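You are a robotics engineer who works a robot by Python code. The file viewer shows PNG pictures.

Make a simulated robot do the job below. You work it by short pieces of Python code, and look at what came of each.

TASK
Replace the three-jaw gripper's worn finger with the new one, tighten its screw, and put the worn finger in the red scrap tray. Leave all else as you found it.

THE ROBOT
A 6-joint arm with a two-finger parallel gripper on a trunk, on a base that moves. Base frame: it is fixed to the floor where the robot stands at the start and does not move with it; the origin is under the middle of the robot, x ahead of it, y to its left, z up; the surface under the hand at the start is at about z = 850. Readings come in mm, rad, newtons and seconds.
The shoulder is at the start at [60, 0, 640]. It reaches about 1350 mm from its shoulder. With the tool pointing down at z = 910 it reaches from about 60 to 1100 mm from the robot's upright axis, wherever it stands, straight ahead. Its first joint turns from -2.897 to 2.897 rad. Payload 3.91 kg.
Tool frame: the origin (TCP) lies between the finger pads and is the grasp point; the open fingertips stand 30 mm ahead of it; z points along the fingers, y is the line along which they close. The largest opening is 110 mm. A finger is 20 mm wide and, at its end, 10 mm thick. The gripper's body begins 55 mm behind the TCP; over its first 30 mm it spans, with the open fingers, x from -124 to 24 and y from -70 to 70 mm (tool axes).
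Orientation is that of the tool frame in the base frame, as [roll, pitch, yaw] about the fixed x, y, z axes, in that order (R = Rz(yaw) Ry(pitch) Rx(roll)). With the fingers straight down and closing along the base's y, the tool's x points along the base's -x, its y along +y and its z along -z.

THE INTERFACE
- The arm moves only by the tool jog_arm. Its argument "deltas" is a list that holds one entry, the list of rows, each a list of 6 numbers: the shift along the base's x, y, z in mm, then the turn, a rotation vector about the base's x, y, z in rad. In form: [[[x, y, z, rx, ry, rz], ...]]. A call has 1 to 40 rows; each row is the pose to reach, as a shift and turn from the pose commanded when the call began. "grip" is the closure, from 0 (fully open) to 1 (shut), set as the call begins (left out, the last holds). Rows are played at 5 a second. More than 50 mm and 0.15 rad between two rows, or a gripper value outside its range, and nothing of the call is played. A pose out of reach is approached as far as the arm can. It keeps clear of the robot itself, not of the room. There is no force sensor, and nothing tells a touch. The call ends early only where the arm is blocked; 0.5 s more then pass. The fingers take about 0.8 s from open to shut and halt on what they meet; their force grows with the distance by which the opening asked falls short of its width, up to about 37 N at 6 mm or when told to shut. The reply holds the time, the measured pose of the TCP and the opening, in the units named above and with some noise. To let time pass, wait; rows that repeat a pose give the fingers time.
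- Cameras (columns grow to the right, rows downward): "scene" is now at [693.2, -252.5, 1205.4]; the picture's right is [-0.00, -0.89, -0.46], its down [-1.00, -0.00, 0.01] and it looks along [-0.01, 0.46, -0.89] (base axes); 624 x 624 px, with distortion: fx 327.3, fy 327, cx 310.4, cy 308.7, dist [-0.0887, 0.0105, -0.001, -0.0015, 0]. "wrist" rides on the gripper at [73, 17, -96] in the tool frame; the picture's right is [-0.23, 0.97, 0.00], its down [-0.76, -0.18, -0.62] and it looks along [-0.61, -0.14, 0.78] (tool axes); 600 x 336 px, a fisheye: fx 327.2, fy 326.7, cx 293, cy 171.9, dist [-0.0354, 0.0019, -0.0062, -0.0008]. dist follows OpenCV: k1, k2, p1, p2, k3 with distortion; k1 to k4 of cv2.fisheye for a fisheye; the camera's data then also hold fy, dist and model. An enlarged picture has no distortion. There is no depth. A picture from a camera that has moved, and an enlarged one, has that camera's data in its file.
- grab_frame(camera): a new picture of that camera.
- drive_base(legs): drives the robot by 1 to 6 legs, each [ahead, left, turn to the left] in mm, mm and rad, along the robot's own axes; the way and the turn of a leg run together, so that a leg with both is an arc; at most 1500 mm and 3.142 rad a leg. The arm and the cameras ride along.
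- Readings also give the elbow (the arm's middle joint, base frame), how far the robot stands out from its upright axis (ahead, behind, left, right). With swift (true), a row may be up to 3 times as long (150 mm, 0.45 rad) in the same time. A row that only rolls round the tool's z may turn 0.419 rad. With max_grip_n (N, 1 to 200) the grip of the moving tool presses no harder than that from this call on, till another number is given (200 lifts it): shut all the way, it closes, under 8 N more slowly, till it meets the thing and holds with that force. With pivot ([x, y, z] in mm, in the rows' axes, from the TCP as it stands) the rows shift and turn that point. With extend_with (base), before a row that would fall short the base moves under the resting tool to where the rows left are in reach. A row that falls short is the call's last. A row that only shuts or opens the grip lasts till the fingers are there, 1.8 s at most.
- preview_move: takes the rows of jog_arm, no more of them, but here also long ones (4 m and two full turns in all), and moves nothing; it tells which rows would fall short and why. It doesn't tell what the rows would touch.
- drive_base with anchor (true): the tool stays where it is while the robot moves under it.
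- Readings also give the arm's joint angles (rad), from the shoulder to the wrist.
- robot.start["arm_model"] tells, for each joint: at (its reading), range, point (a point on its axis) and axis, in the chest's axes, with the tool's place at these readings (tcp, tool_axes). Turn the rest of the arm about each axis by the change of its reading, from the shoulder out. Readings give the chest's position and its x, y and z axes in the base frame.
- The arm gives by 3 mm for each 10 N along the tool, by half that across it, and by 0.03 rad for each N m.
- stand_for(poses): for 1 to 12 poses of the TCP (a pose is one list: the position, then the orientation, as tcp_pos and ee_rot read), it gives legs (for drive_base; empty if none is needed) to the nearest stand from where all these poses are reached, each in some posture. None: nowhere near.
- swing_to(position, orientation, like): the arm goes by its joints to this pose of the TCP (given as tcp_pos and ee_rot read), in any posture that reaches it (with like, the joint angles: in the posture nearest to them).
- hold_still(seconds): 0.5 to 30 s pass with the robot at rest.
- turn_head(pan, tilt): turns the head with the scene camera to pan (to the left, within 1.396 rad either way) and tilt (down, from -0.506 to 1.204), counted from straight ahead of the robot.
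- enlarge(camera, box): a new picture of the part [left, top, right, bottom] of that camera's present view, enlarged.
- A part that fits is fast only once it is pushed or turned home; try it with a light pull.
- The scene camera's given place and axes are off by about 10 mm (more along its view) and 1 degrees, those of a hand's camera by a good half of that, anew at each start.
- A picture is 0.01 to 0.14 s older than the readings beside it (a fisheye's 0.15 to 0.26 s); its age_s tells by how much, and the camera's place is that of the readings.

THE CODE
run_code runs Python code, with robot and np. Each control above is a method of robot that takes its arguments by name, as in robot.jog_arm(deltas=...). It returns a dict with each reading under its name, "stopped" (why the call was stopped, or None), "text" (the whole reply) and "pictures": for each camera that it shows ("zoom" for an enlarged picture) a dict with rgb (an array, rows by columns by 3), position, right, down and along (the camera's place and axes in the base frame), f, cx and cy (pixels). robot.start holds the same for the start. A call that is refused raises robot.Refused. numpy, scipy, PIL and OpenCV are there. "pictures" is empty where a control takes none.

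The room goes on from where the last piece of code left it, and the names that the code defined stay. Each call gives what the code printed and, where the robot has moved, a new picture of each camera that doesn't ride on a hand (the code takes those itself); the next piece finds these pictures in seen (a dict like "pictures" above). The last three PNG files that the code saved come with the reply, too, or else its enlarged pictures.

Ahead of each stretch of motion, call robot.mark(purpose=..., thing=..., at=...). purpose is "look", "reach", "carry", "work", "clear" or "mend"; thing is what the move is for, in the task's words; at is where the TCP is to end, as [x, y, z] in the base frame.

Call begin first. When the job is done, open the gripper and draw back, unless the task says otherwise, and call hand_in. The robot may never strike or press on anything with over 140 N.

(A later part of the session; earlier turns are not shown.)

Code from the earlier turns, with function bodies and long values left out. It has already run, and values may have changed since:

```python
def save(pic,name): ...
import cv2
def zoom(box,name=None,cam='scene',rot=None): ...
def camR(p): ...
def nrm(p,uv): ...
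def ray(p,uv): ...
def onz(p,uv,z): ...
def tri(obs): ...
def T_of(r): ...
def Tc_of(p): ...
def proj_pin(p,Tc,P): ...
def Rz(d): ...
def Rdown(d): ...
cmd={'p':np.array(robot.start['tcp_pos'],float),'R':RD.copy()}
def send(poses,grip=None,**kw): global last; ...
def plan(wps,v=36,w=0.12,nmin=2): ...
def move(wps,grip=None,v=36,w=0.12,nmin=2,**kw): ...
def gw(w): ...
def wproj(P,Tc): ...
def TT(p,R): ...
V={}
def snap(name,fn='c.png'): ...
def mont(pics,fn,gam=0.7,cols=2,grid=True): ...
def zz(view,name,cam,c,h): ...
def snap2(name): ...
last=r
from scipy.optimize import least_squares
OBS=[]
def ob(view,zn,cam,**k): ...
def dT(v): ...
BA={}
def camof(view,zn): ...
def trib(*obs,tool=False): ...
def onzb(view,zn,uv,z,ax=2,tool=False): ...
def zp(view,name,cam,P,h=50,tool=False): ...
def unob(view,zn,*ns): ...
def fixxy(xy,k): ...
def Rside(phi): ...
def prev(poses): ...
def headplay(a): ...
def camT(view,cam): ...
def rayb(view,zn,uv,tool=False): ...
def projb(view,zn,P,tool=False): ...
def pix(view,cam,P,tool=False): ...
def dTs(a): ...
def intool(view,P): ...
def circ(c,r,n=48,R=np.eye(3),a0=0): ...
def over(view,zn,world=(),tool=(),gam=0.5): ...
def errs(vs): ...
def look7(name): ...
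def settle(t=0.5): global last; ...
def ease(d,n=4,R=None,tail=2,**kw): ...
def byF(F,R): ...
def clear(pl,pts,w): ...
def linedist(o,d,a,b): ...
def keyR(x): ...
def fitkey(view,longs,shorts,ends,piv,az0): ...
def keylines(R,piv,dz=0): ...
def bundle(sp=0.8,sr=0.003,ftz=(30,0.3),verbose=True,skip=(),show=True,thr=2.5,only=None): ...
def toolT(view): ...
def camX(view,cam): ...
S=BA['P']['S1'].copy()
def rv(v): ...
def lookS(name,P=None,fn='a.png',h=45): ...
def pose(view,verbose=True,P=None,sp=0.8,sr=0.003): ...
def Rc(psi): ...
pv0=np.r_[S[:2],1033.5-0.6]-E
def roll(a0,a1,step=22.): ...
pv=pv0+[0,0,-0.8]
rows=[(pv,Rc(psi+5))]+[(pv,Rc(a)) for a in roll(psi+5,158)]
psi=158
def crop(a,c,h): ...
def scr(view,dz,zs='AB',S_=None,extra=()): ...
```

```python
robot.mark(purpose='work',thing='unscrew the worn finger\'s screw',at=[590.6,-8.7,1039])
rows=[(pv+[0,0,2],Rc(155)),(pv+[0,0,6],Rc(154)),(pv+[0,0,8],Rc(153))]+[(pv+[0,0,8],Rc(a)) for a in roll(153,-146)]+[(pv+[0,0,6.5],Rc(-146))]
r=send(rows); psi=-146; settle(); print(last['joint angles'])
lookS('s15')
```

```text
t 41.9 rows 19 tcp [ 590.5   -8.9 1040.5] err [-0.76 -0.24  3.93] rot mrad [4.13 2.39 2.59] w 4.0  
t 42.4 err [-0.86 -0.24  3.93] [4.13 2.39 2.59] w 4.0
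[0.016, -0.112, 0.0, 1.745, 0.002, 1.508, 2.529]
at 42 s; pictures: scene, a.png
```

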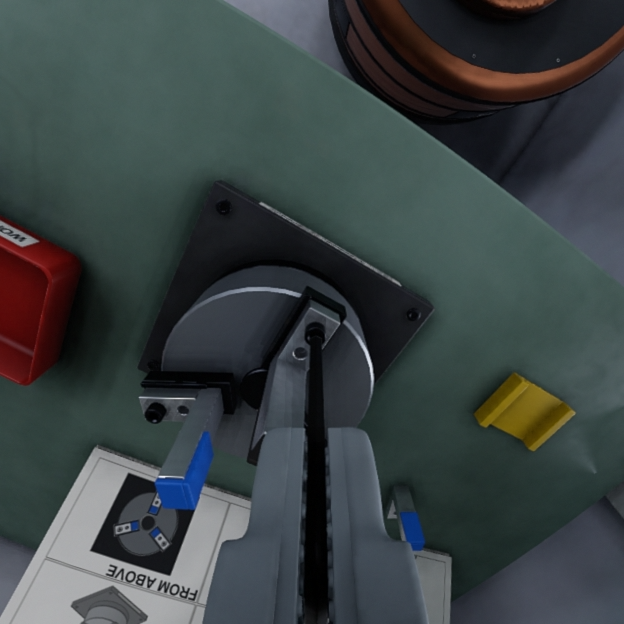

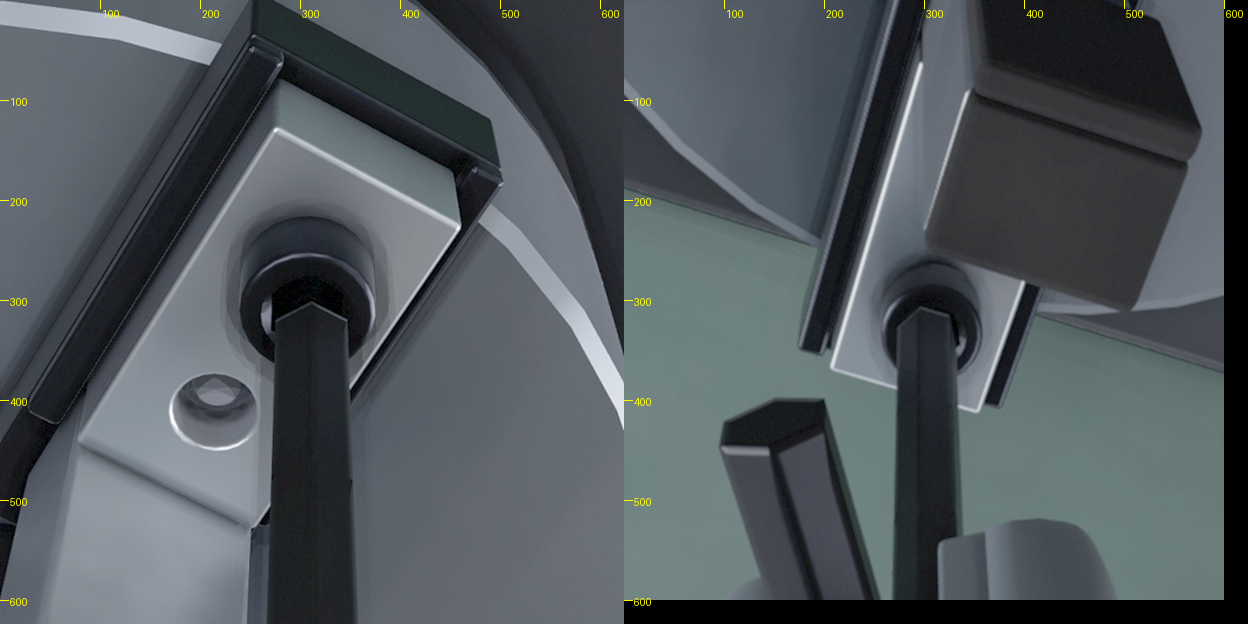

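```python
ob('s15','A','C',F1m=(275,129),F1p=(460,228),G1m=(80,440),G1p=(252,526),H1=(214,411))
ob('s15','B','W',F1p=(207,367),F1m=(354,411),G1p=(296,63))
T=pose('s15')
def fittip(view,pts):
    def res(x):
        out=[]
        for zn,a,uv in pts:
            P=x[:3]+2.887*np.array([np.cos(np.radians(a+x[3])),np.sin(np.radians(a+x[3])),0]); out+=list(projb(view,zn,P,True)[0]-uv)
        return out
    so=least_squares(res,[0,0,91,0]); print('tip in tool',so.x,'res',so.fun.round(1)); return so.x
tp=fittip('s15',[('A',180,(312,302)),('A',120,(275,320)),('A',240,(347,320)),('B',0,(295,307)),('B',-60,(274,323)),('B',60,(324,315))])
st,_=trib(('s15','A',(307.5,311)),('s15','B',(307.5,329))); print('screw',st,_,'in tool',intool('s15',st))
dz=st[2]-S[2]
ex=[circ(S+[0,0,dz],3.06,6,a0=-146)]
mont([crop(V['s15']['z'][k]['rgb'],(307,315),90) for k in 'AB'],'b.png',gam=0.4,grid=False)
mont([crop(x,(307,315),90) for x in scr('s15',dz,extra=ex)],'a.png',gam=0.8,grid=False)
```

```text
s15 rms 0.59 max 1.5 tcp [ 590.81   -8.13 1039.46] real-cmd [-0.45  0.53  2.89] [4.84 1.86 3.46]
tip in tool [ 0.09  0.34 91.01  0.55] res [-0.2 -0.1  0.9 -0.1  0.6  0.3  0.9 -1.9 -0.5  2.6  1.4 -1. ]
screw [590.65  -8.59 945.67] [0.02, 0.02] in tool [-0.56  0.66 93.79]
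at 42 s; pictures: b.png, a.png
```

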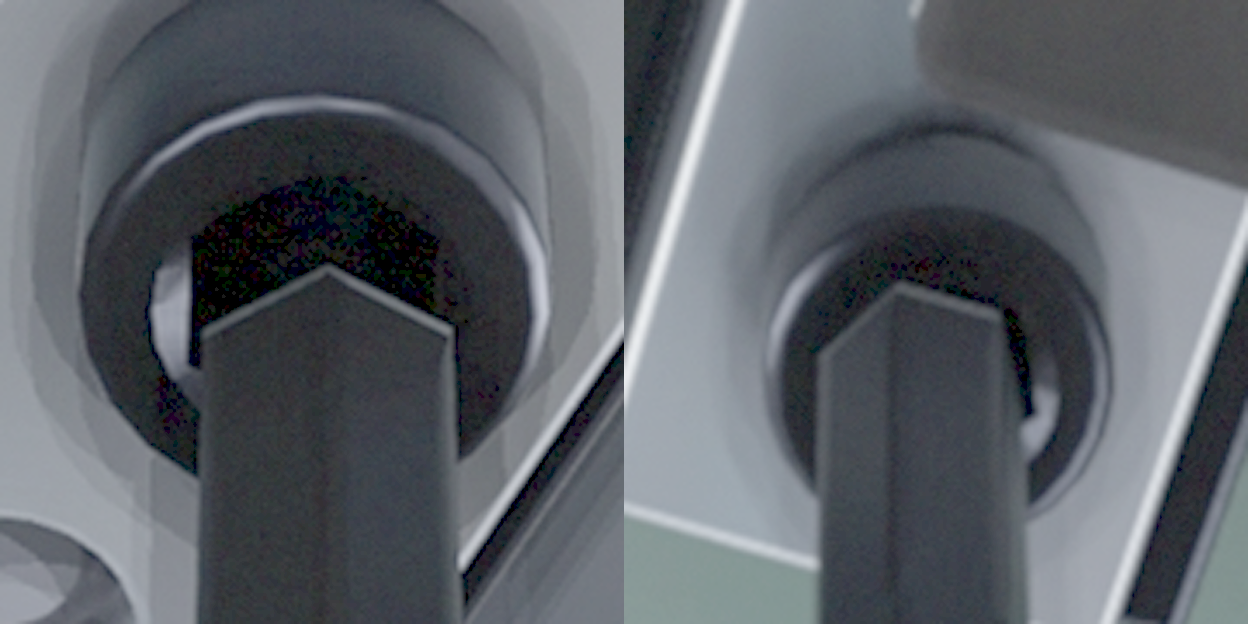

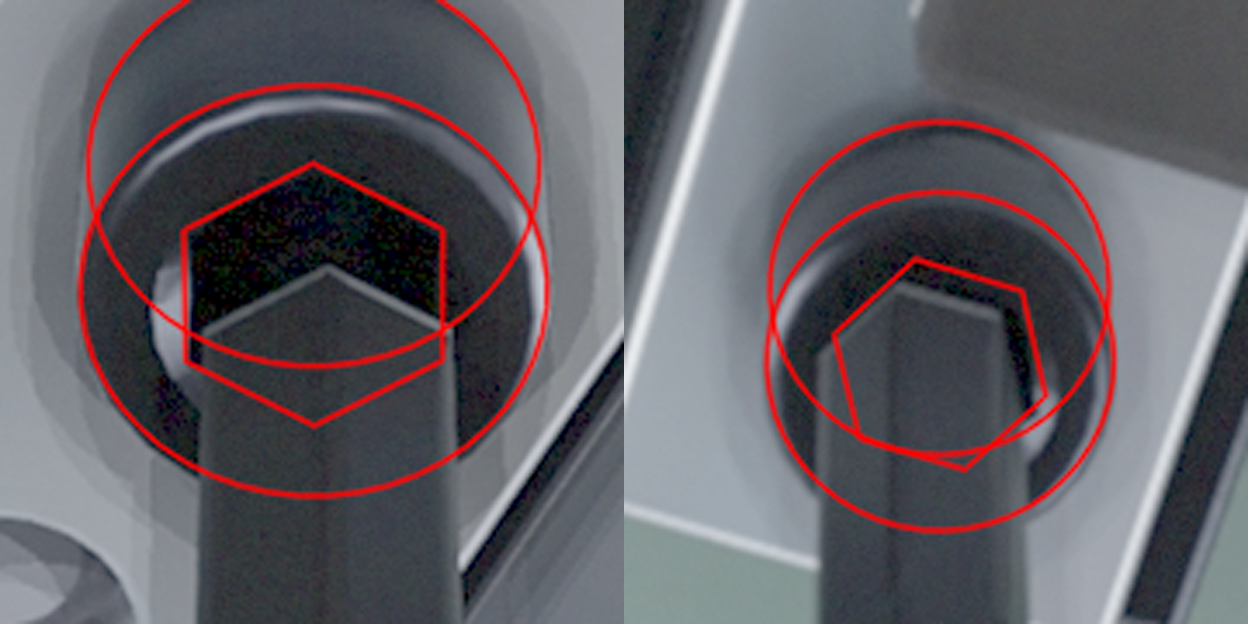

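```python
pv=cmd['p']+[-0.25,-0.6,-6.1]; print(pv)
rows=[(pv+[0,0,4],Rc(-146)),(pv+[0,0,1.5],Rc(-146)),(pv,Rc(-146)),(pv,Rc(-143))]+[(pv,Rc(a)) for a in roll(-143,158)]
r=send(rows); psi=158; settle()
lookS('s16')
```

```text
[ 591.01   -9.26 1030.47]
t 46.6 rows 19 tcp [ 591.    -8.5 1035.6] err [-0.01  0.76  5.13] rot mrad [-1.95  9.79 -3.01] w 4.0  
t 47.1 err [-0.01  0.76  5.13] [-2.7   7.94 -3.02] w 4.0
at 47 s; pictures: scene, a.png
```

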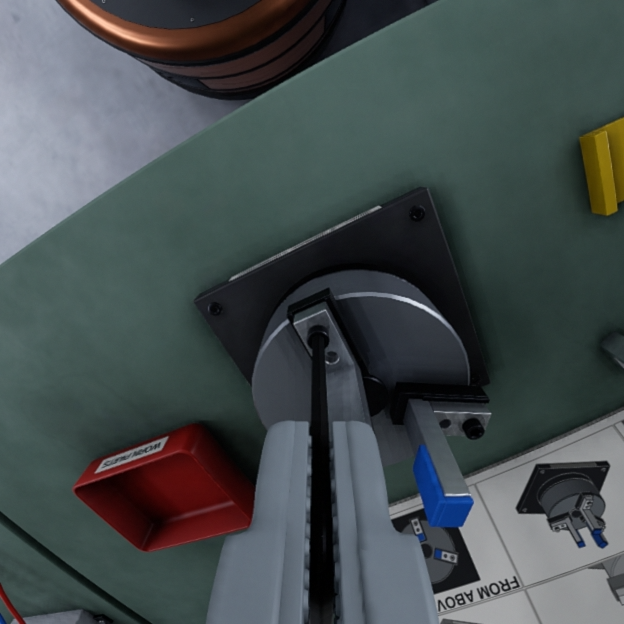

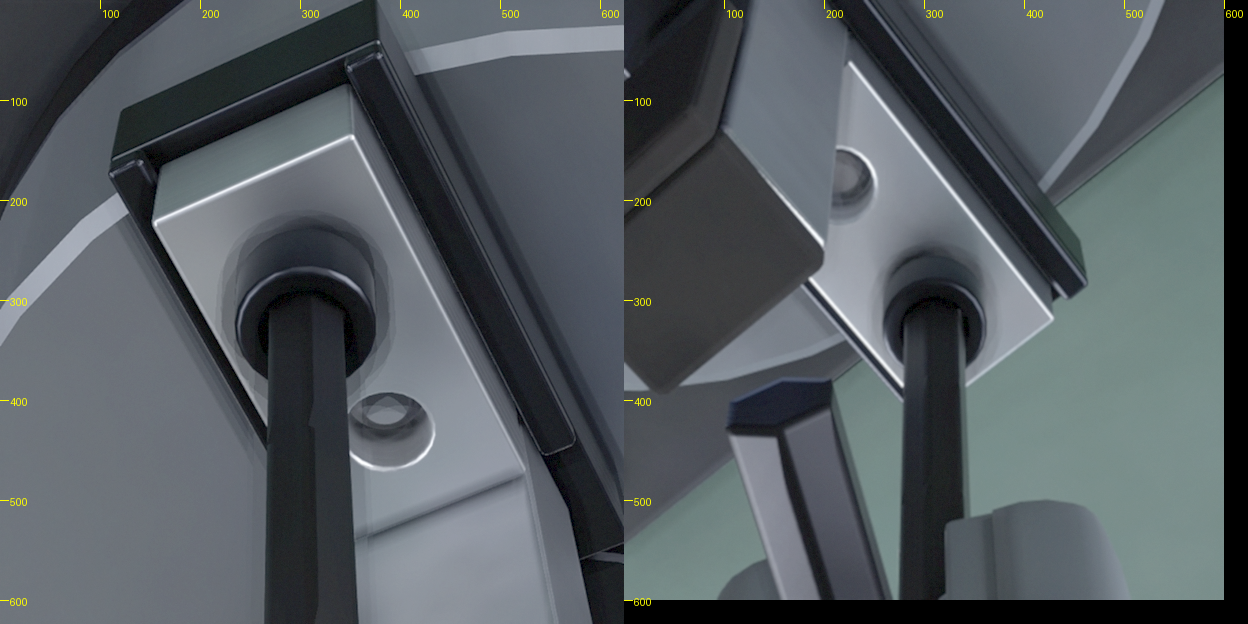

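```python
def gray(z): return cv2.GaussianBlur((cv2.cvtColor(np.asarray(z['rgb']).astype(np.uint8),cv2.COLOR_RGB2GRAY).astype(np.float32)/255)**0.6,(0,0),0.8)
def Kof(z): return np.array([[z['f'],0,z['cx']],[0,z['f'],z['cy']],[0,0,1.]])
def track(ref,view,zn,xy,hx=20,hy=20,sr=45):
    z0,z1=V[ref]['z'][zn],V[view]['z'][zn]; K1=Kof(z1); u=(K1@np.r_[xy,1])[:2]
    g1=gray(z1); g0=cv2.warpPerspective(gray(z0),K1@np.linalg.inv(Kof(z0)),g1.shape[::-1],flags=cv2.INTER_CUBIC,borderMode=cv2.BORDER_REPLICATE)
    t=cv2.getRectSubPix(g0,(2*hx+1,2*hy+1),tuple(map(float,u))); w=cv2.getRectSubPix(g1,(2*(hx+sr)+1,2*(hy+sr)+1),tuple(map(float,u)))
    m=cv2.matchTemplate(w,t,cv2.TM_CCOEFF_NORMED); j,i=np.unravel_index(m[1:-1,1:-1].argmax(),(2*sr-1,2*sr-1)); i+=1;j+=1
    dx=.5*(m[j,i-1]-m[j,i+1])/(m[j,i-1]-2*m[j,i]+m[j,i+1]); dy=.5*(m[j-1,i]-m[j+1,i])/(m[j-1,i]-2*m[j,i]+m[j+1,i])
    return np.array([i+dx-sr,j+dy-sr]),u,m[j,i]
def autopose(ref,view,verbose=True):
    OBS[:]=[o for o in OBS if o[0]!=view]
    for o in [o for o in OBS if o[0]==ref and o[2][0] in 'FGHCP']:
        d,u,c=track(ref,view,o[5],o[3])
        if c>0.75: ob(view,o[5],o[1],**{o[2]:tuple(u+d)})
        else: print('lost',o[5],o[2],c)
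    return pose(view,verbose)
def screwtop(ref,view,cA,cB):
    out=[]
    for zn,c,up,hx in(('A',cA,48,62),('B',cB,38,46)):
        xy=nrm(V[ref]['z'][zn],c)[0][:2]; xt=nrm(V[ref]['z'][zn],(c[0],c[1]-up+8))[0][:2]
        d,u,q=track(ref,view,zn,xt,hx=hx,hy=18); out.append((view,zn,(Kof(V[view]['z'][zn])@np.r_[xy,1])[:2]+d))
    P,e=trib(*out); print('screw top',P,e,'in tool',intool(view,P)); return P
REF158=('s14',(300,308),(310.5,325))
autopose('s14','s16'); screwtop('s14','s14',*REF158[1:]); screwtop('s14','s16',*REF158[1:])
```

```text
s16 rms 0.64 max 1.2 tcp [ 590.82   -7.99 1034.79] real-cmd [-0.19  1.27  4.32] [-2.64  3.84 -2.33]
screw top [590.51  -8.76 945.85] [0.0, 0.0] in tool [ 0.14  0.46 88.17]
screw top [590.52  -8.75 946.65] [0.02, 0.02] in tool [ 0.12  0.46 88.14]
at 47 s; pictures: none, as the robot has not moved
```

```python
def rise(view,ref='s14',cA=(300,308)):
    snap2(view); zp(view,'A','C',S,50); OBS[:]=[o for o in OBS if o[0]!=view]
    for o in [o for o in OBS if o[0]==ref and o[5]=='A' and o[2][0] in 'FG']:
        d,u,c=track(ref,view,'A',o[3]); ob(view,'A','C',**{o[2]:tuple(u+d)})
    pose(view,False)
    xy=nrm(V[ref]['z']['A'],cA)[0][:2]; xt=nrm(V[ref]['z']['A'],(cA[0],cA[1]-40))[0][:2]
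    d,u,q=track(ref,view,'A',xt,hx=66,hy=22,sr=60); o,dd=rayb(view,'A',(Kof(V[view]['z']['A'])@np.r_[xy,1])[:2]+d)
    t=np.dot(np.array([590.52,-8.75])-o[:2],dd[:2])/np.dot(dd[:2],dd[:2]); P=o+t*dd
    OBS[:]=[o for o in OBS if o[0]!=view]
    return P[2]-945.85+0.74,q,intool(view,P)
print(rise('s16b'))
def stroke_out(pv_old,pv_new):
    up=pv_new+[0,0,7]
    rows=[(pv_old+[0,0,2.5],Rc(155)),(pv_old+[0,0,6.5],Rc(154))]+[(up,Rc(151))]+[(up,Rc(a)) for a in roll(151,-146)]
    rows+=[(pv_new+[0,0,4.5],Rc(-146)),(pv_new+[0,0,1.8],Rc(-146)),(pv_new,Rc(-146)),(pv_new,Rc(-142))]+[(pv_new,Rc(a)) for a in roll(-142,158)]
    return send(rows)
hist=[rise('s16b')[0]]
robot.mark(purpose='work',thing='unscrew the worn finger\'s screw',at=[590.6,-8.7,1037])
for i in range(3):
    pn=pv+[0,0,0.9]; r=stroke_out(pv,pn); pv=pn
    x=rise('u%d'%len(hist)); hist.append(x[0]); print('rise',x)
    if r['stopped'] or hist[-1]-hist[-2]<0.5 or abs(r['grip_width']-4)>0.5: break
mont([V['u%d'%(len(hist)-1)]['z']['A']],'a.png',gam=0.55)
```

```text
(np.float64(1.585462702722216), np.float32(0.98935777), array([ 0.18,  0.48, 88.26]))
t 55.0 rows 37 tcp [ 590.4   -9.7 1035.8] err [-0.61 -0.44  4.43] rot mrad [5.98 2.27 1.97] w 4.0  
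rise (np.float64(2.346644028178039), np.float32(0.9857761), array([ 0.03,  0.14, 87.98]))
t 62.9 rows 37 tcp [ 592.    -8.4 1037.4] err [0.99 0.86 5.13] rot mrad [-0.85  7.18 -1.02] w 4.0  
rise (np.float64(3.2473789515748788), np.float32(0.983238), array([ 0.18,  0.55, 88.13]))
t 70.9 rows 37 tcp [ 590.3   -8.1 1037. ] err [-0.71  1.16  3.83] rot mrad [2.08 0.61 2.97] w 4.0  
rise (np.float64(4.0034892856868876), np.float32(0.98258036), array([ 0.05,  0.08, 87.82]))
at 71 s; pictures: scene, a.png
```

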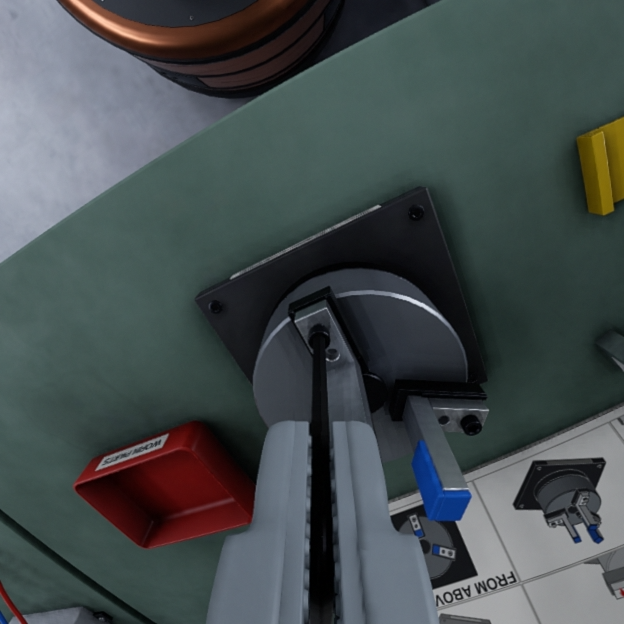

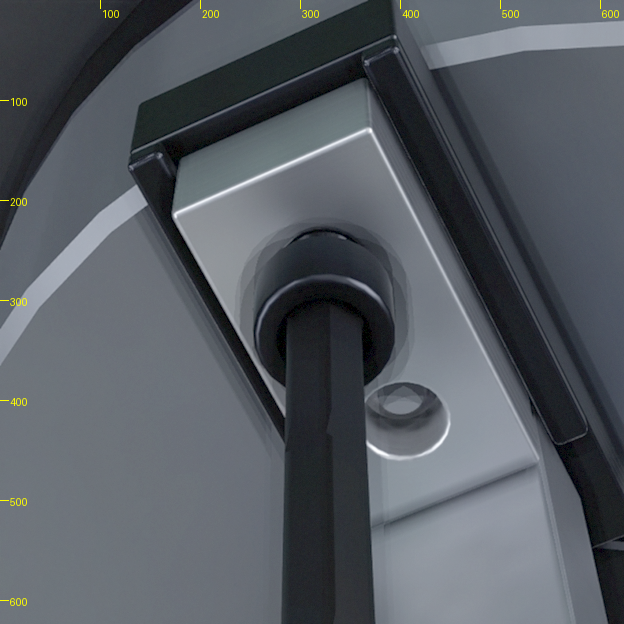

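```python
for i in range(4):
    pn=pv+[0,0,0.85]; r=stroke_out(pv,pn); pv=pn
    x=rise('u%d'%len(hist)); hist.append(x[0]); print('rise',x)
    if r['stopped'] or hist[-1]-hist[-2]<0.6 or hist[-1]-hist[-2]>1.1 or abs(r['grip_width']-4)>0.5 or x[1]<0.85: break
mont([V['u%d'%(len(hist)-1)]['z']['A']],'a.png',gam=0.55)
```

```text
t 78.7 rows 37 tcp [ 590.7   -9.3 1037.4] err [-0.31 -0.04  3.38] rot mrad [ 4.13  3.01 -2.03] w 4.0  
rise (np.float64(4.826402030520844), np.float32(0.97508985), array([ 0.01,  0.15, 87.68]))
t 86.5 rows 37 tcp [ 591.9   -8.4 1039.1] err [0.89 0.86 4.23] rot mrad [-2.36  3.47  2.97] w 4.0  
rise (np.float64(5.694344910228997), np.float32(0.9807857), array([-0.3 ,  0.35, 87.4 ]))
t 94.4 rows 37 tcp [ 591.6   -8.7 1039.1] err [0.59 0.56 3.38] rot mrad [ 5.98  2.26 -1.03] w 4.0  
rise (np.float64(5.197916450279413), np.float32(0.9832189), array([-0.02,  0.31, 87.82]))
at 94 s; pictures: scene, a.png
```

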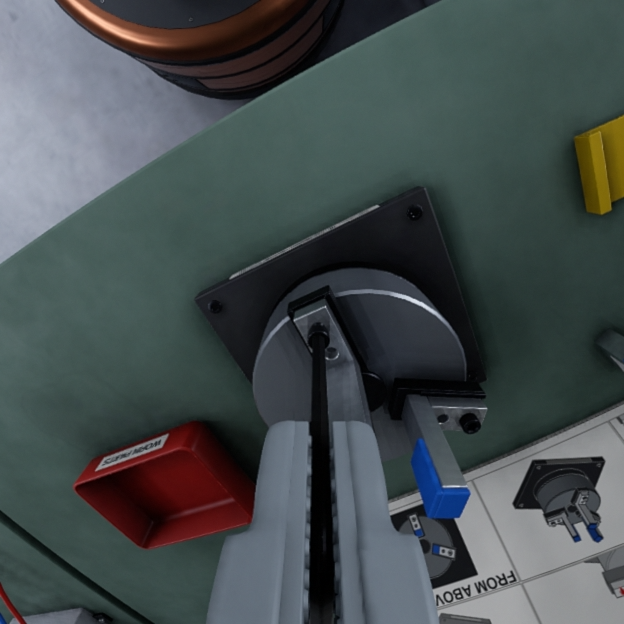

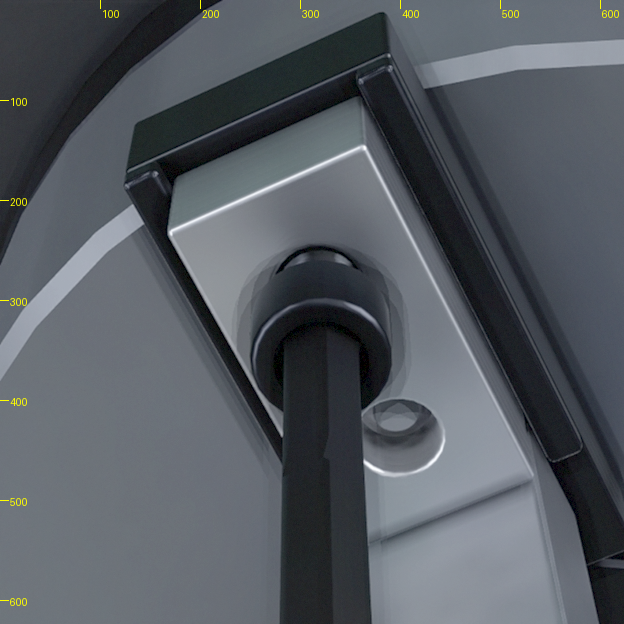

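```python
settle(); lookS('s17',P=S+[0,0,3],fn='b.png'); autopose('s14','s17'); P=screwtop('s14','s17',*REF158[1:]); print('rise',P[2]-945.85+0.74)
S3=BA['P']['S3'].copy()
ims=[]
for v,zn in(('s1c','B'),('s1','B')):
    c=projb(v,zn,S3)[0]; print(c); ims.append(crop(V[v]['z'][zn]['rgb'],c.round().astype(int),60))
mont(ims,'a.png',gam=0.35)
```

```text
t 94.9 err [0.49 0.56 3.38] [ 5.99  2.25 -3.03] w 4.0
s17 rms 0.65 max 1.3 tcp [ 590.47   -8.66 1037.99] real-cmd [-0.53  0.61  2.27] [ 4.15 -0.96 -1.48]
screw top [590.59  -8.68 950.04] [0.02, 0.02] in tool [ 0.06  0.34 87.96]
rise 4.925736853075582
[344.97 308.35]
[383.84 199.65]
at 95 s; pictures: scene, b.png, a.png
```

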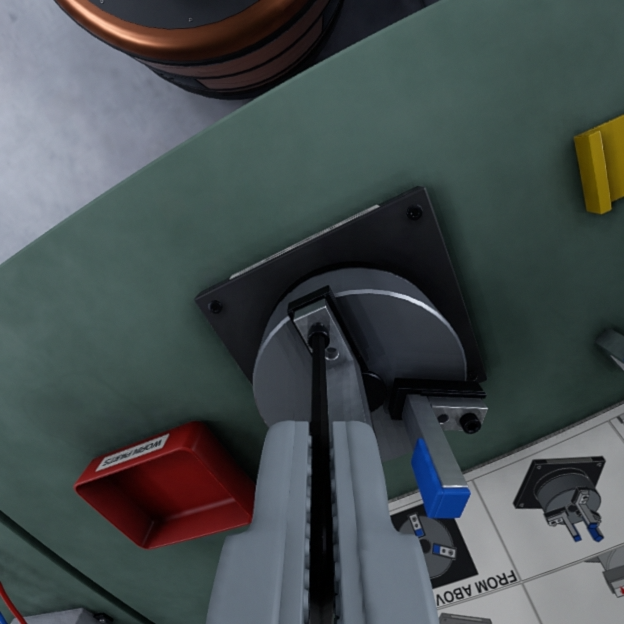

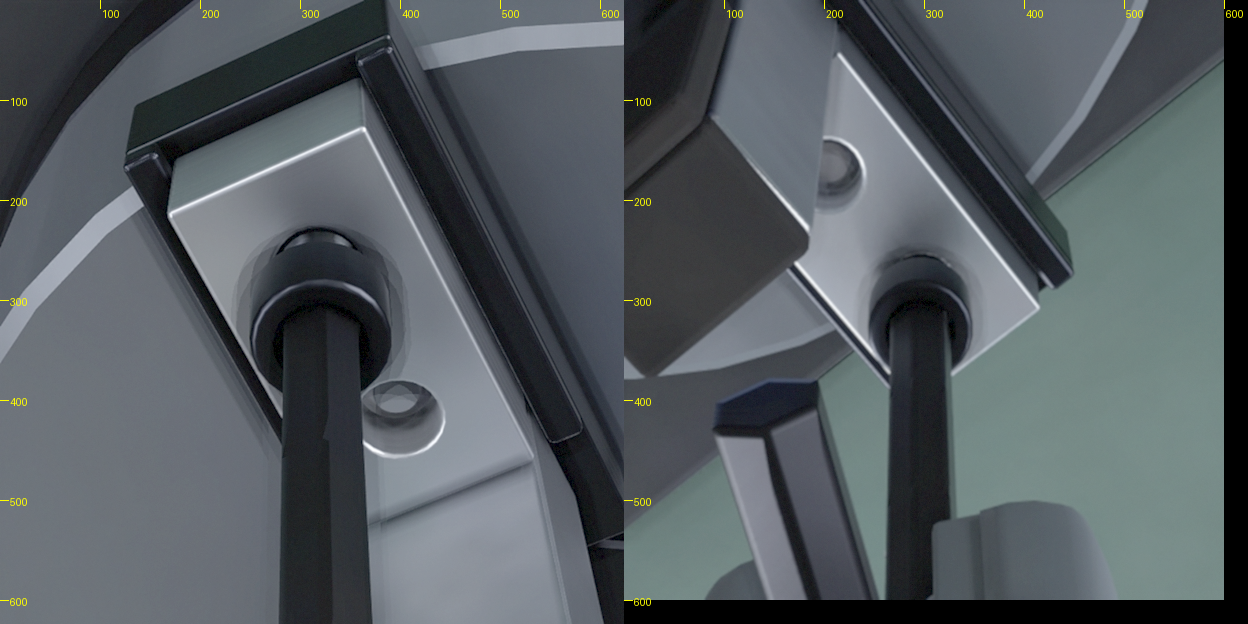

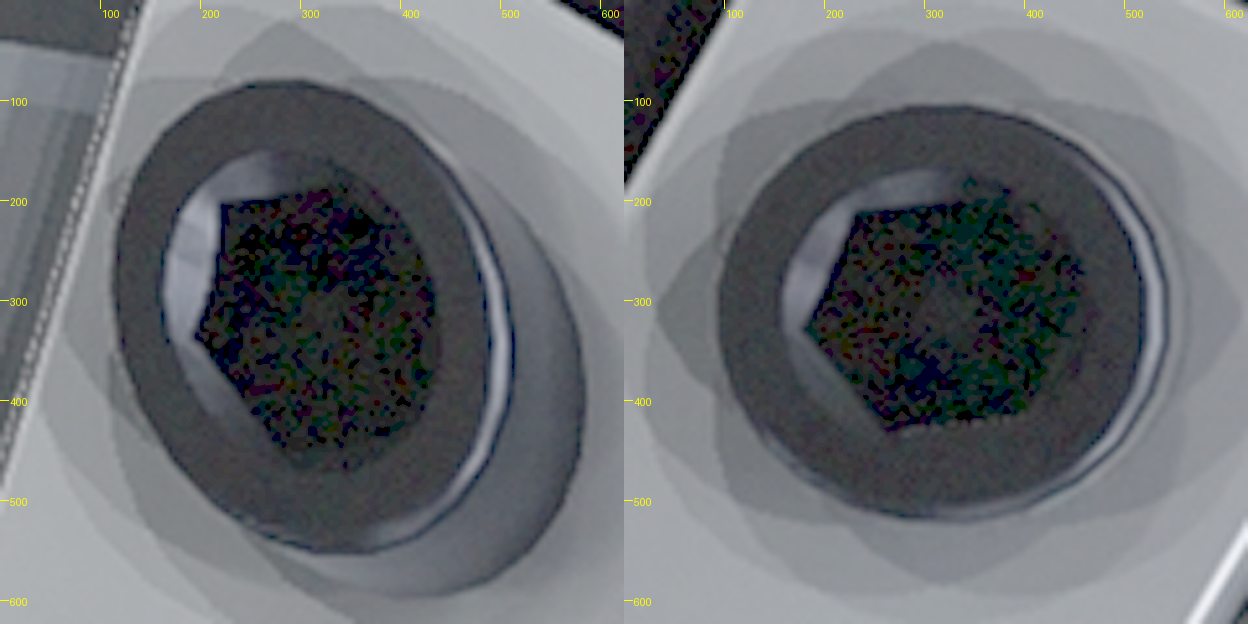

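```python
Hx=np.array([onzb('s1','B',u,S3[2]-0.3) for u in [(368.4,180.8),(358.6,202.9),(374.8,223.1),(401.1,218.8)]])
c=(Hx[0]+Hx[3])/2; print(c,S3,np.degrees(np.arctan2(Hx[:,1]-c[1],Hx[:,0]-c[0]))%60, np.degrees(np.arctan2(*np.diff(Hx,axis=0)[:,1::-1].T))%60)
```

```text
[677.03 -51.93 944.67] [677.06 -51.88 944.97] [10.09  9.04 10.17 10.09] [ 9.07  8.35 11.9 ]
at 95 s; pictures: none, as the robot has not moved
```

```python
PV_FREE=pv.copy()
robot.mark(purpose='carry',thing='hex key, to stand it in the next finger\'s screw',at=[677,-52,1036])
E=np.array([-0.5,0.6,2.6]); ph=np.r_[S3[:2],945.2+3+91.2]-E
way=[(pv+[0,0,12],Rc(155)),(np.array([603,-38,1053.]),Rc(130)),(np.array([648,-62,1051.]),Rc(92)),(ph+[0,0,6],Rc(70.5)),(ph,Rc(70.5))]
pl=plan(way,v=14); print(len(pl))
for p_,R_ in pl[:5]: print(p_)
r=send(pl); settle(); lookS('s18',P=S3)
```

```text
16
[ 591.01   -9.26 1039.95]
[ 591.02   -9.32 1048.07]
[ 592.53  -14.09 1050.53]
[ 595.85  -23.5  1052.1 ]
[ 600.15  -33.39 1052.87]
t 98.5 rows 16 tcp [ 677.7  -54.  1038.1] err [ 0.14 -1.52  1.3 ] rot mrad [ 0.95 -3.8   1.13] w 4.0  
t 99.0 err [ 0.04 -1.52  1.5 ] [ 0.96 -3.8   3.13] w 4.0
at 99 s; pictures: scene, a.png
```

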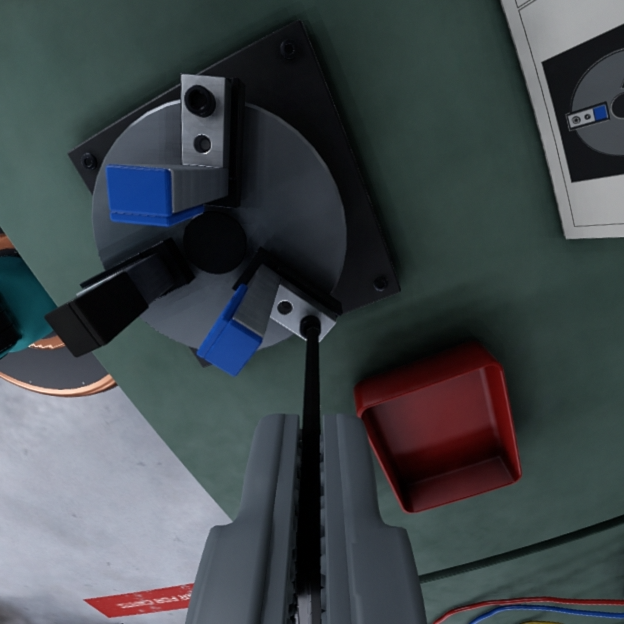

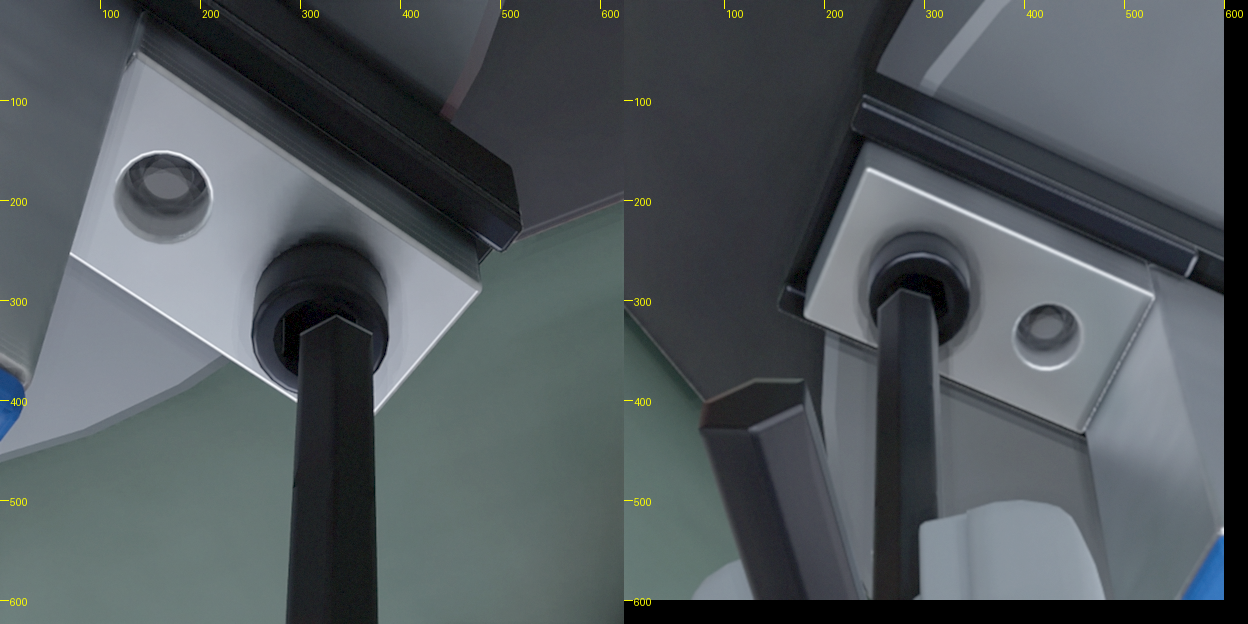

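```python
ob('s18','A','C',H3=(163,197),S3=(319.5,339)); ob('s18','B','W',H3=(423,336),S3=(295,302)); pose('s18')
tp=fittip('s18',[('A',180,(336,315)),('A',120,(300,334)),('A',240,(372,334)),('B',0,(276,289)),('B',-60,(255,305)),('B',60,(306,297))])
st,_=trib(('s18','A',(319.5,339)),('s18','B',(295,302))); q=intool('s18',st); print('screw',st,_,'in tool',q)
ex=[circ(st,3.0,6,a0=10)]
a=scr('s18',0,S_=st,extra=ex)
mont([crop(a[0],(320,325),90),crop(a[1],(295,295),90)],'a.png',gam=0.8,grid=False)
```

```text
s18 rms 0.54 max 1.0 tcp [ 678.1   -52.37 1038.23] real-cmd [0.53 0.11 1.43] [ 2.9  -3.67  3.74]
tip in tool [ 0.04  0.35 90.64  1.2 ] res [ 0.2  0.1 -0.4 -0.6  0.5  0.4  0.9 -1.9 -1.   2.5  0.5 -0.7]
screw [677.03 -51.88 945.16] [0.01, 0.01] in tool [ 0.25  1.53 93.06]
at 99 s; pictures: a.png
```

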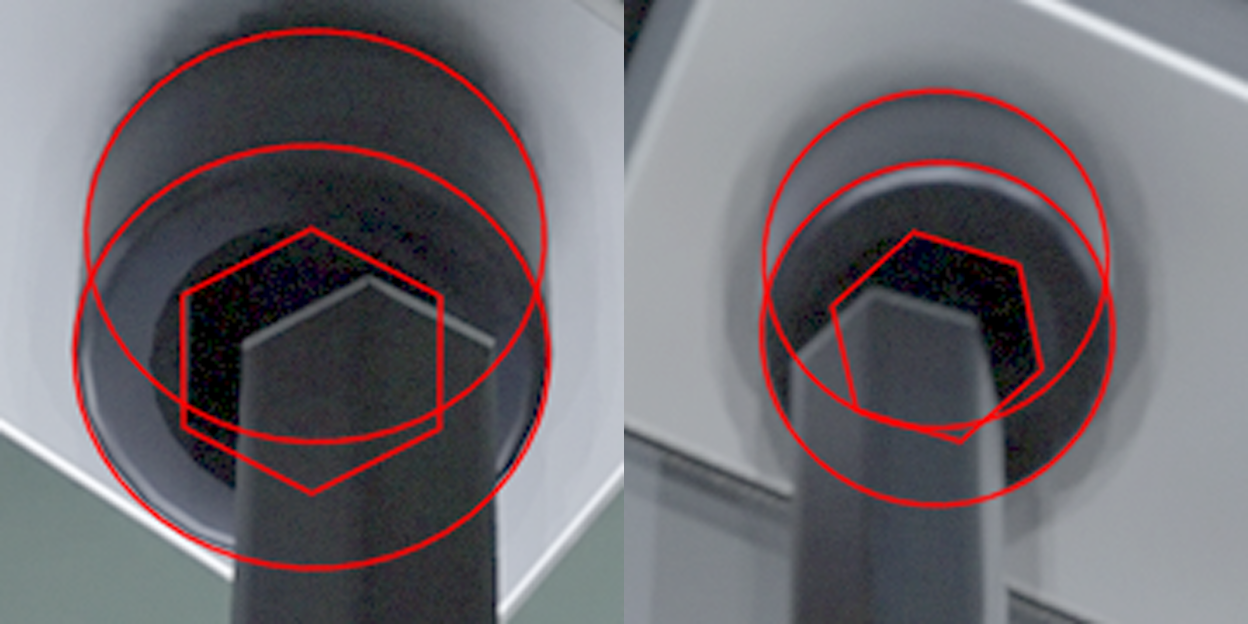

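```python
d=BA['T']['s18'][:3,:3]@np.array([0.21,1.18,0]); print(d); p0=cmd['p'].copy(); R0=cmd['R']
r=send([(p0+d*0.7+[0,0,-0.3],R0),(p0+d+[0,0,-1.2],R0),(p0+d+[0,0,-3],R0),(p0+d+[0,0,-5],R0),(p0+d+[0,0,-5.9],R0)]); settle()
lookS('s19',P=S3)
def seat(ref,view,cA,cB):
    out=[]
    for zn,c,up,hx in(('A',cA,48,62),('B',cB,38,46)):
        xy=nrm(V[ref]['z'][zn],c)[0][:2]; xt=nrm(V[ref]['z'][zn],(c[0],c[1]-up-20))[0][:2]
        d,u,q=track(ref,view,zn,xt,hx=hx+10,hy=30,sr=70); out.append((view,zn,(Kof(V[view]['z'][zn])@np.r_[xy,1])[:2]+d))
    P,e=trib(*out,tool=True); print('screw top in tool',P,e); return P
seat('s18','s19',(319.5,339),(295,302))
```

```text
[-1.18  0.19 -0.01]
t 100.2 rows 5 tcp [ 677.5  -52.6 1034.5] err [ 1.12 -0.31  3.61] rot mrad [-0.6  -2.19  3.14] w 4.0  
t 100.8 err [ 1.12 -0.31  3.61] [-0.6  -2.19  3.14] w 4.0
screw top in tool [-0.05  0.45 88.34] [0.03, 0.03]
at 101 s; pictures: scene, a.png
```

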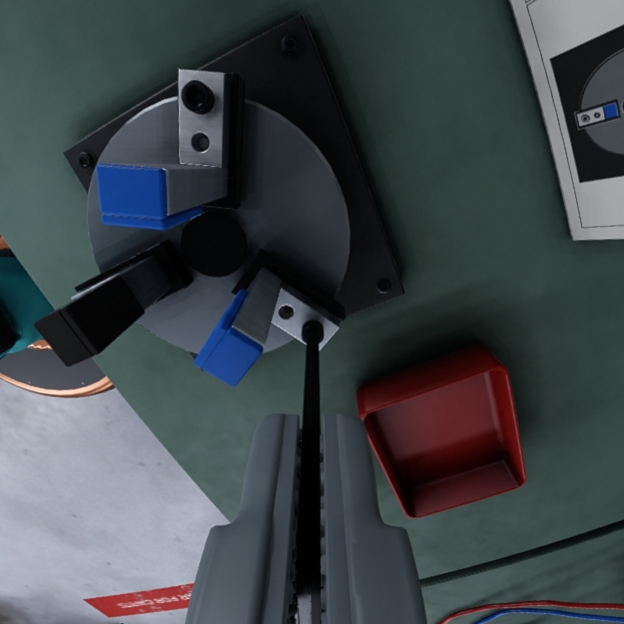

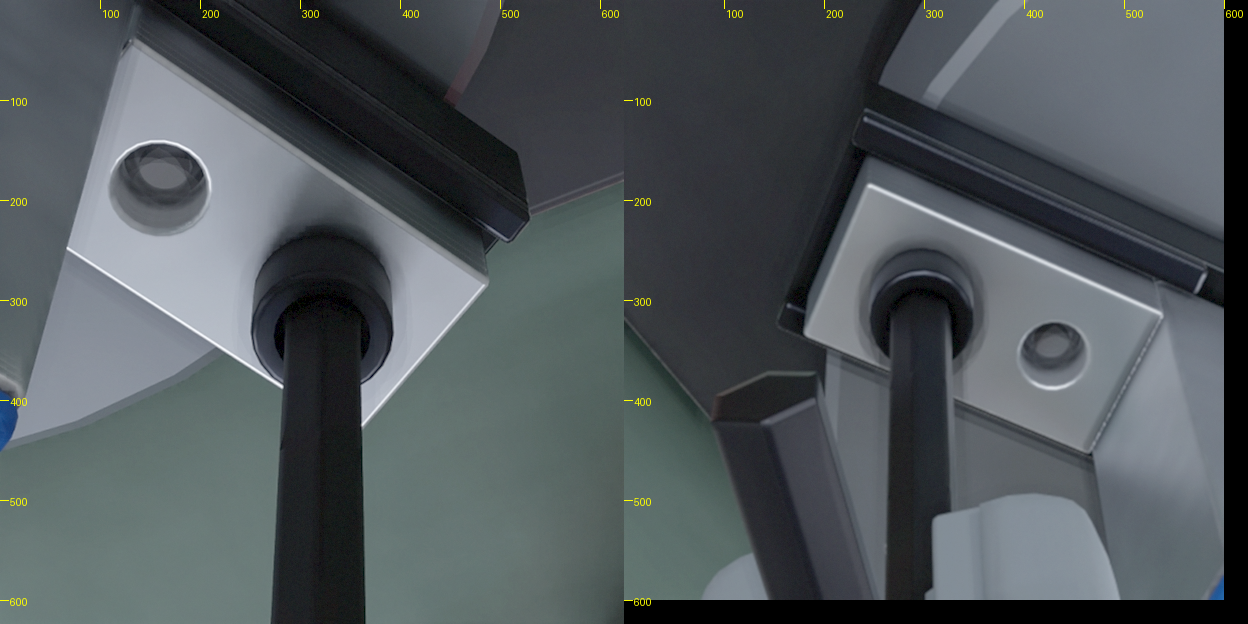

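```python
PARK=dict(p=cmd['p'].copy(),R=cmd['R'].copy())
robot.mark(purpose='clear',thing='hex key standing in the next finger\'s screw',at=[677,-52,1078])
r=send([(cmd['p'],cmd['R'])],grip=gw(15)); settle(); lookS('s20',P=S3)
```

```text
t 101.4 rows 1 tcp [ 677.7  -52.3 1034.2] err [ 1.32 -0.01  3.31] rot mrad [-0.6  -2.19  3.14] w 15.3  
t 101.9 err [ 1.22 -0.11  3.31] [-0.6  -2.19  3.14] w 15.3
at 102 s; pictures: scene, a.png
```

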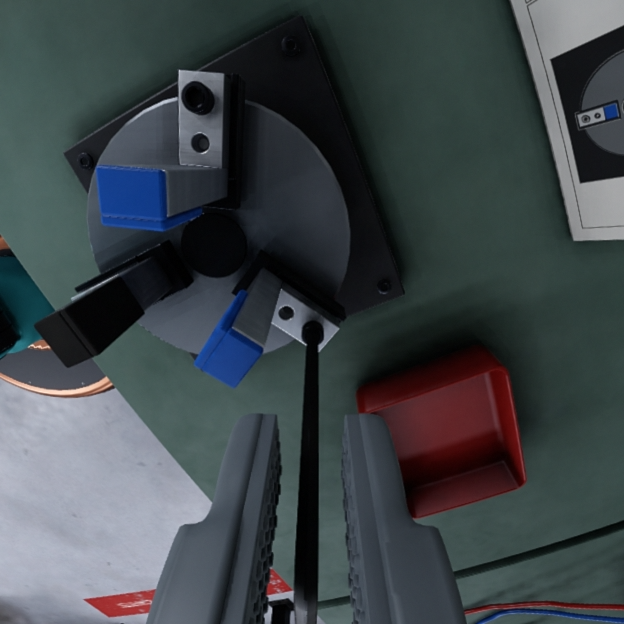

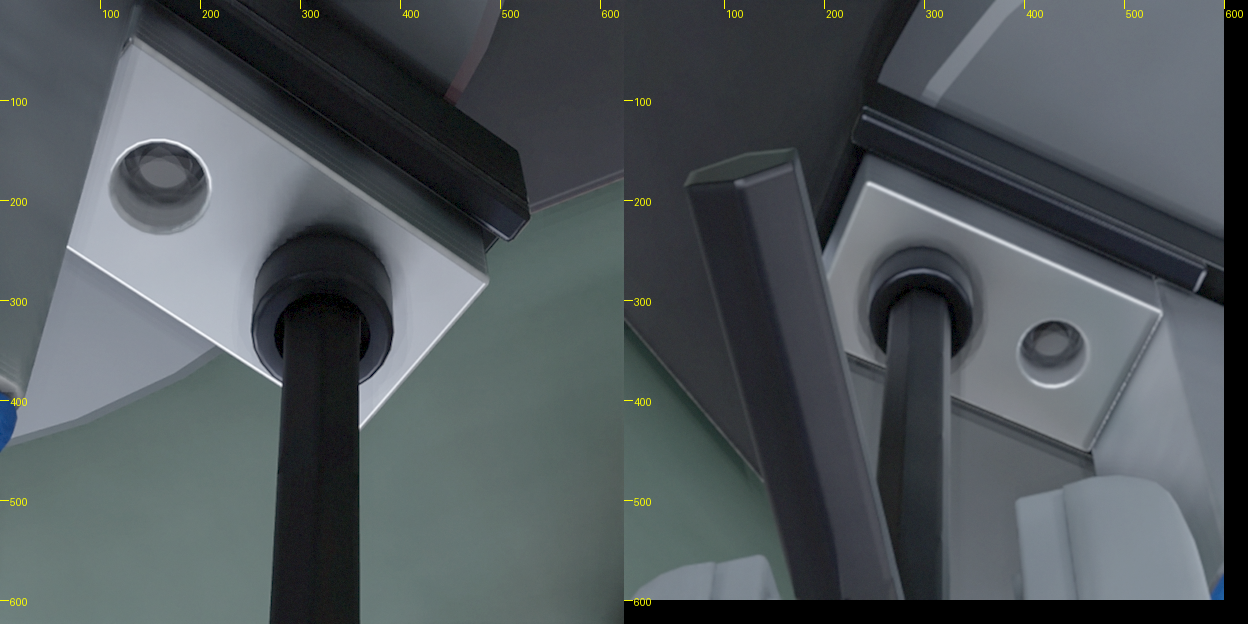

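```python
def endshift(ref,view):
    return track(ref,view,'B',nrm(V[ref]['z']['B'],(116,180))[0][:2],hx=60,hy=35,sr=90)
lookS('s21',P=S3); e=endshift('s20','s21'); print(e)
if np.linalg.norm(e[0])>8 or e[2]<0.8:
    r=send([(cmd['p'],cmd['R'])],grip=1.0)
else:
    settle(1.0); lookS('s22',P=S3); e=endshift('s20','s22'); print(e)
    if np.linalg.norm(e[0])>25 or e[2]<0.8: r=send([(cmd['p'],cmd['R'])],grip=1.0)
```

```text
(array([-0.02,  0.02]), array([116., 180.]), np.float32(0.9975335))
t 102.9 err [ 1.22 -0.11  3.31] [-0.6  -2.19  3.14] w 15.3
(array([-0.59, -0.29]), array([116., 180.]), np.float32(0.991286))
at 103 s; pictures: scene, a.png
```

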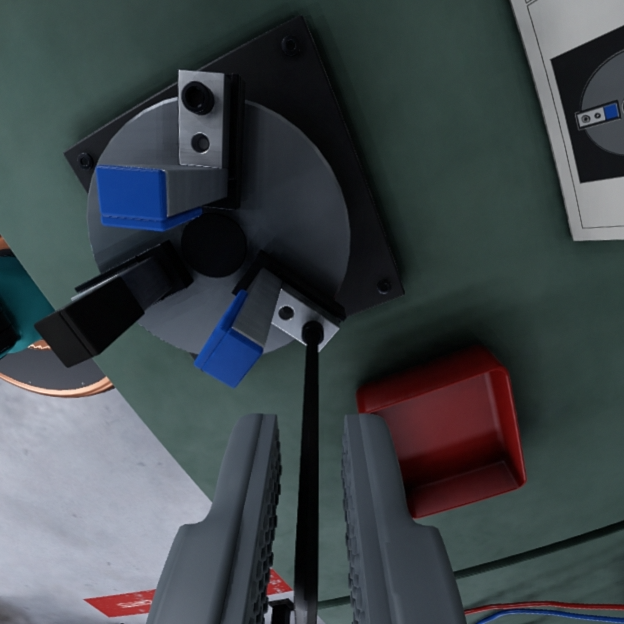

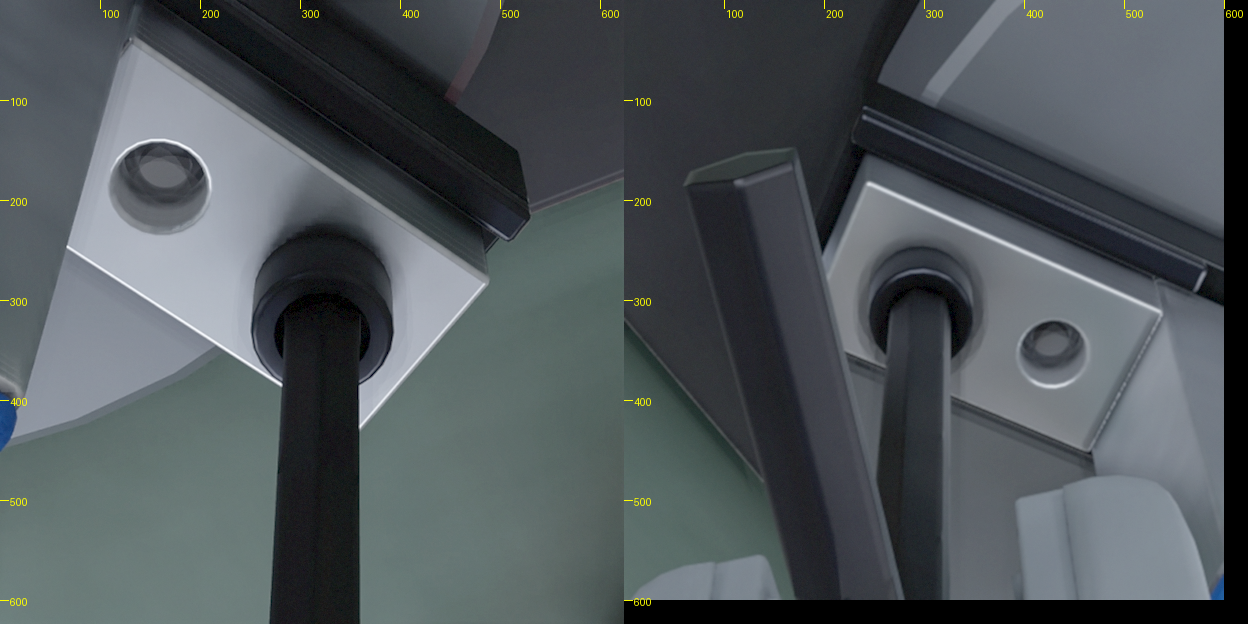

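```python
settle(3.0); lookS('s23',P=S3,fn='b.png'); print(endshift('s22','s23'))
print(track('s22','s23','B',nrm(V['s22']['z']['B'],(428,354))[0][:2],hx=45,hy=45))
ob('s23','A','C',H3=(160,187),S3=(322,334)); ob('s23','B','W',H3=(428,354),S3=(297,318)); pose('s23')
zz('s23','C','scene',(310,560),64); mont([V['s23']['z']['C']],'a.png',gam=0.5)
```

```text
t 105.9 err [ 1.22 -0.11  3.31] [-0.6  -2.19  3.14] w 15.3
(array([-0.29, -0.19]), array([116., 180.]), np.float32(0.9955808))
(array([-0.12, -0.05]), array([428., 354.]), np.float32(0.9995201))
s23 rms 0.49 max 0.9 tcp [ 677.32  -51.65 1032.78] real-cmd [0.94 0.63 1.89] [ 0.29 -1.28  4.26]
at 106 s; pictures: scene, b.png, a.png
```

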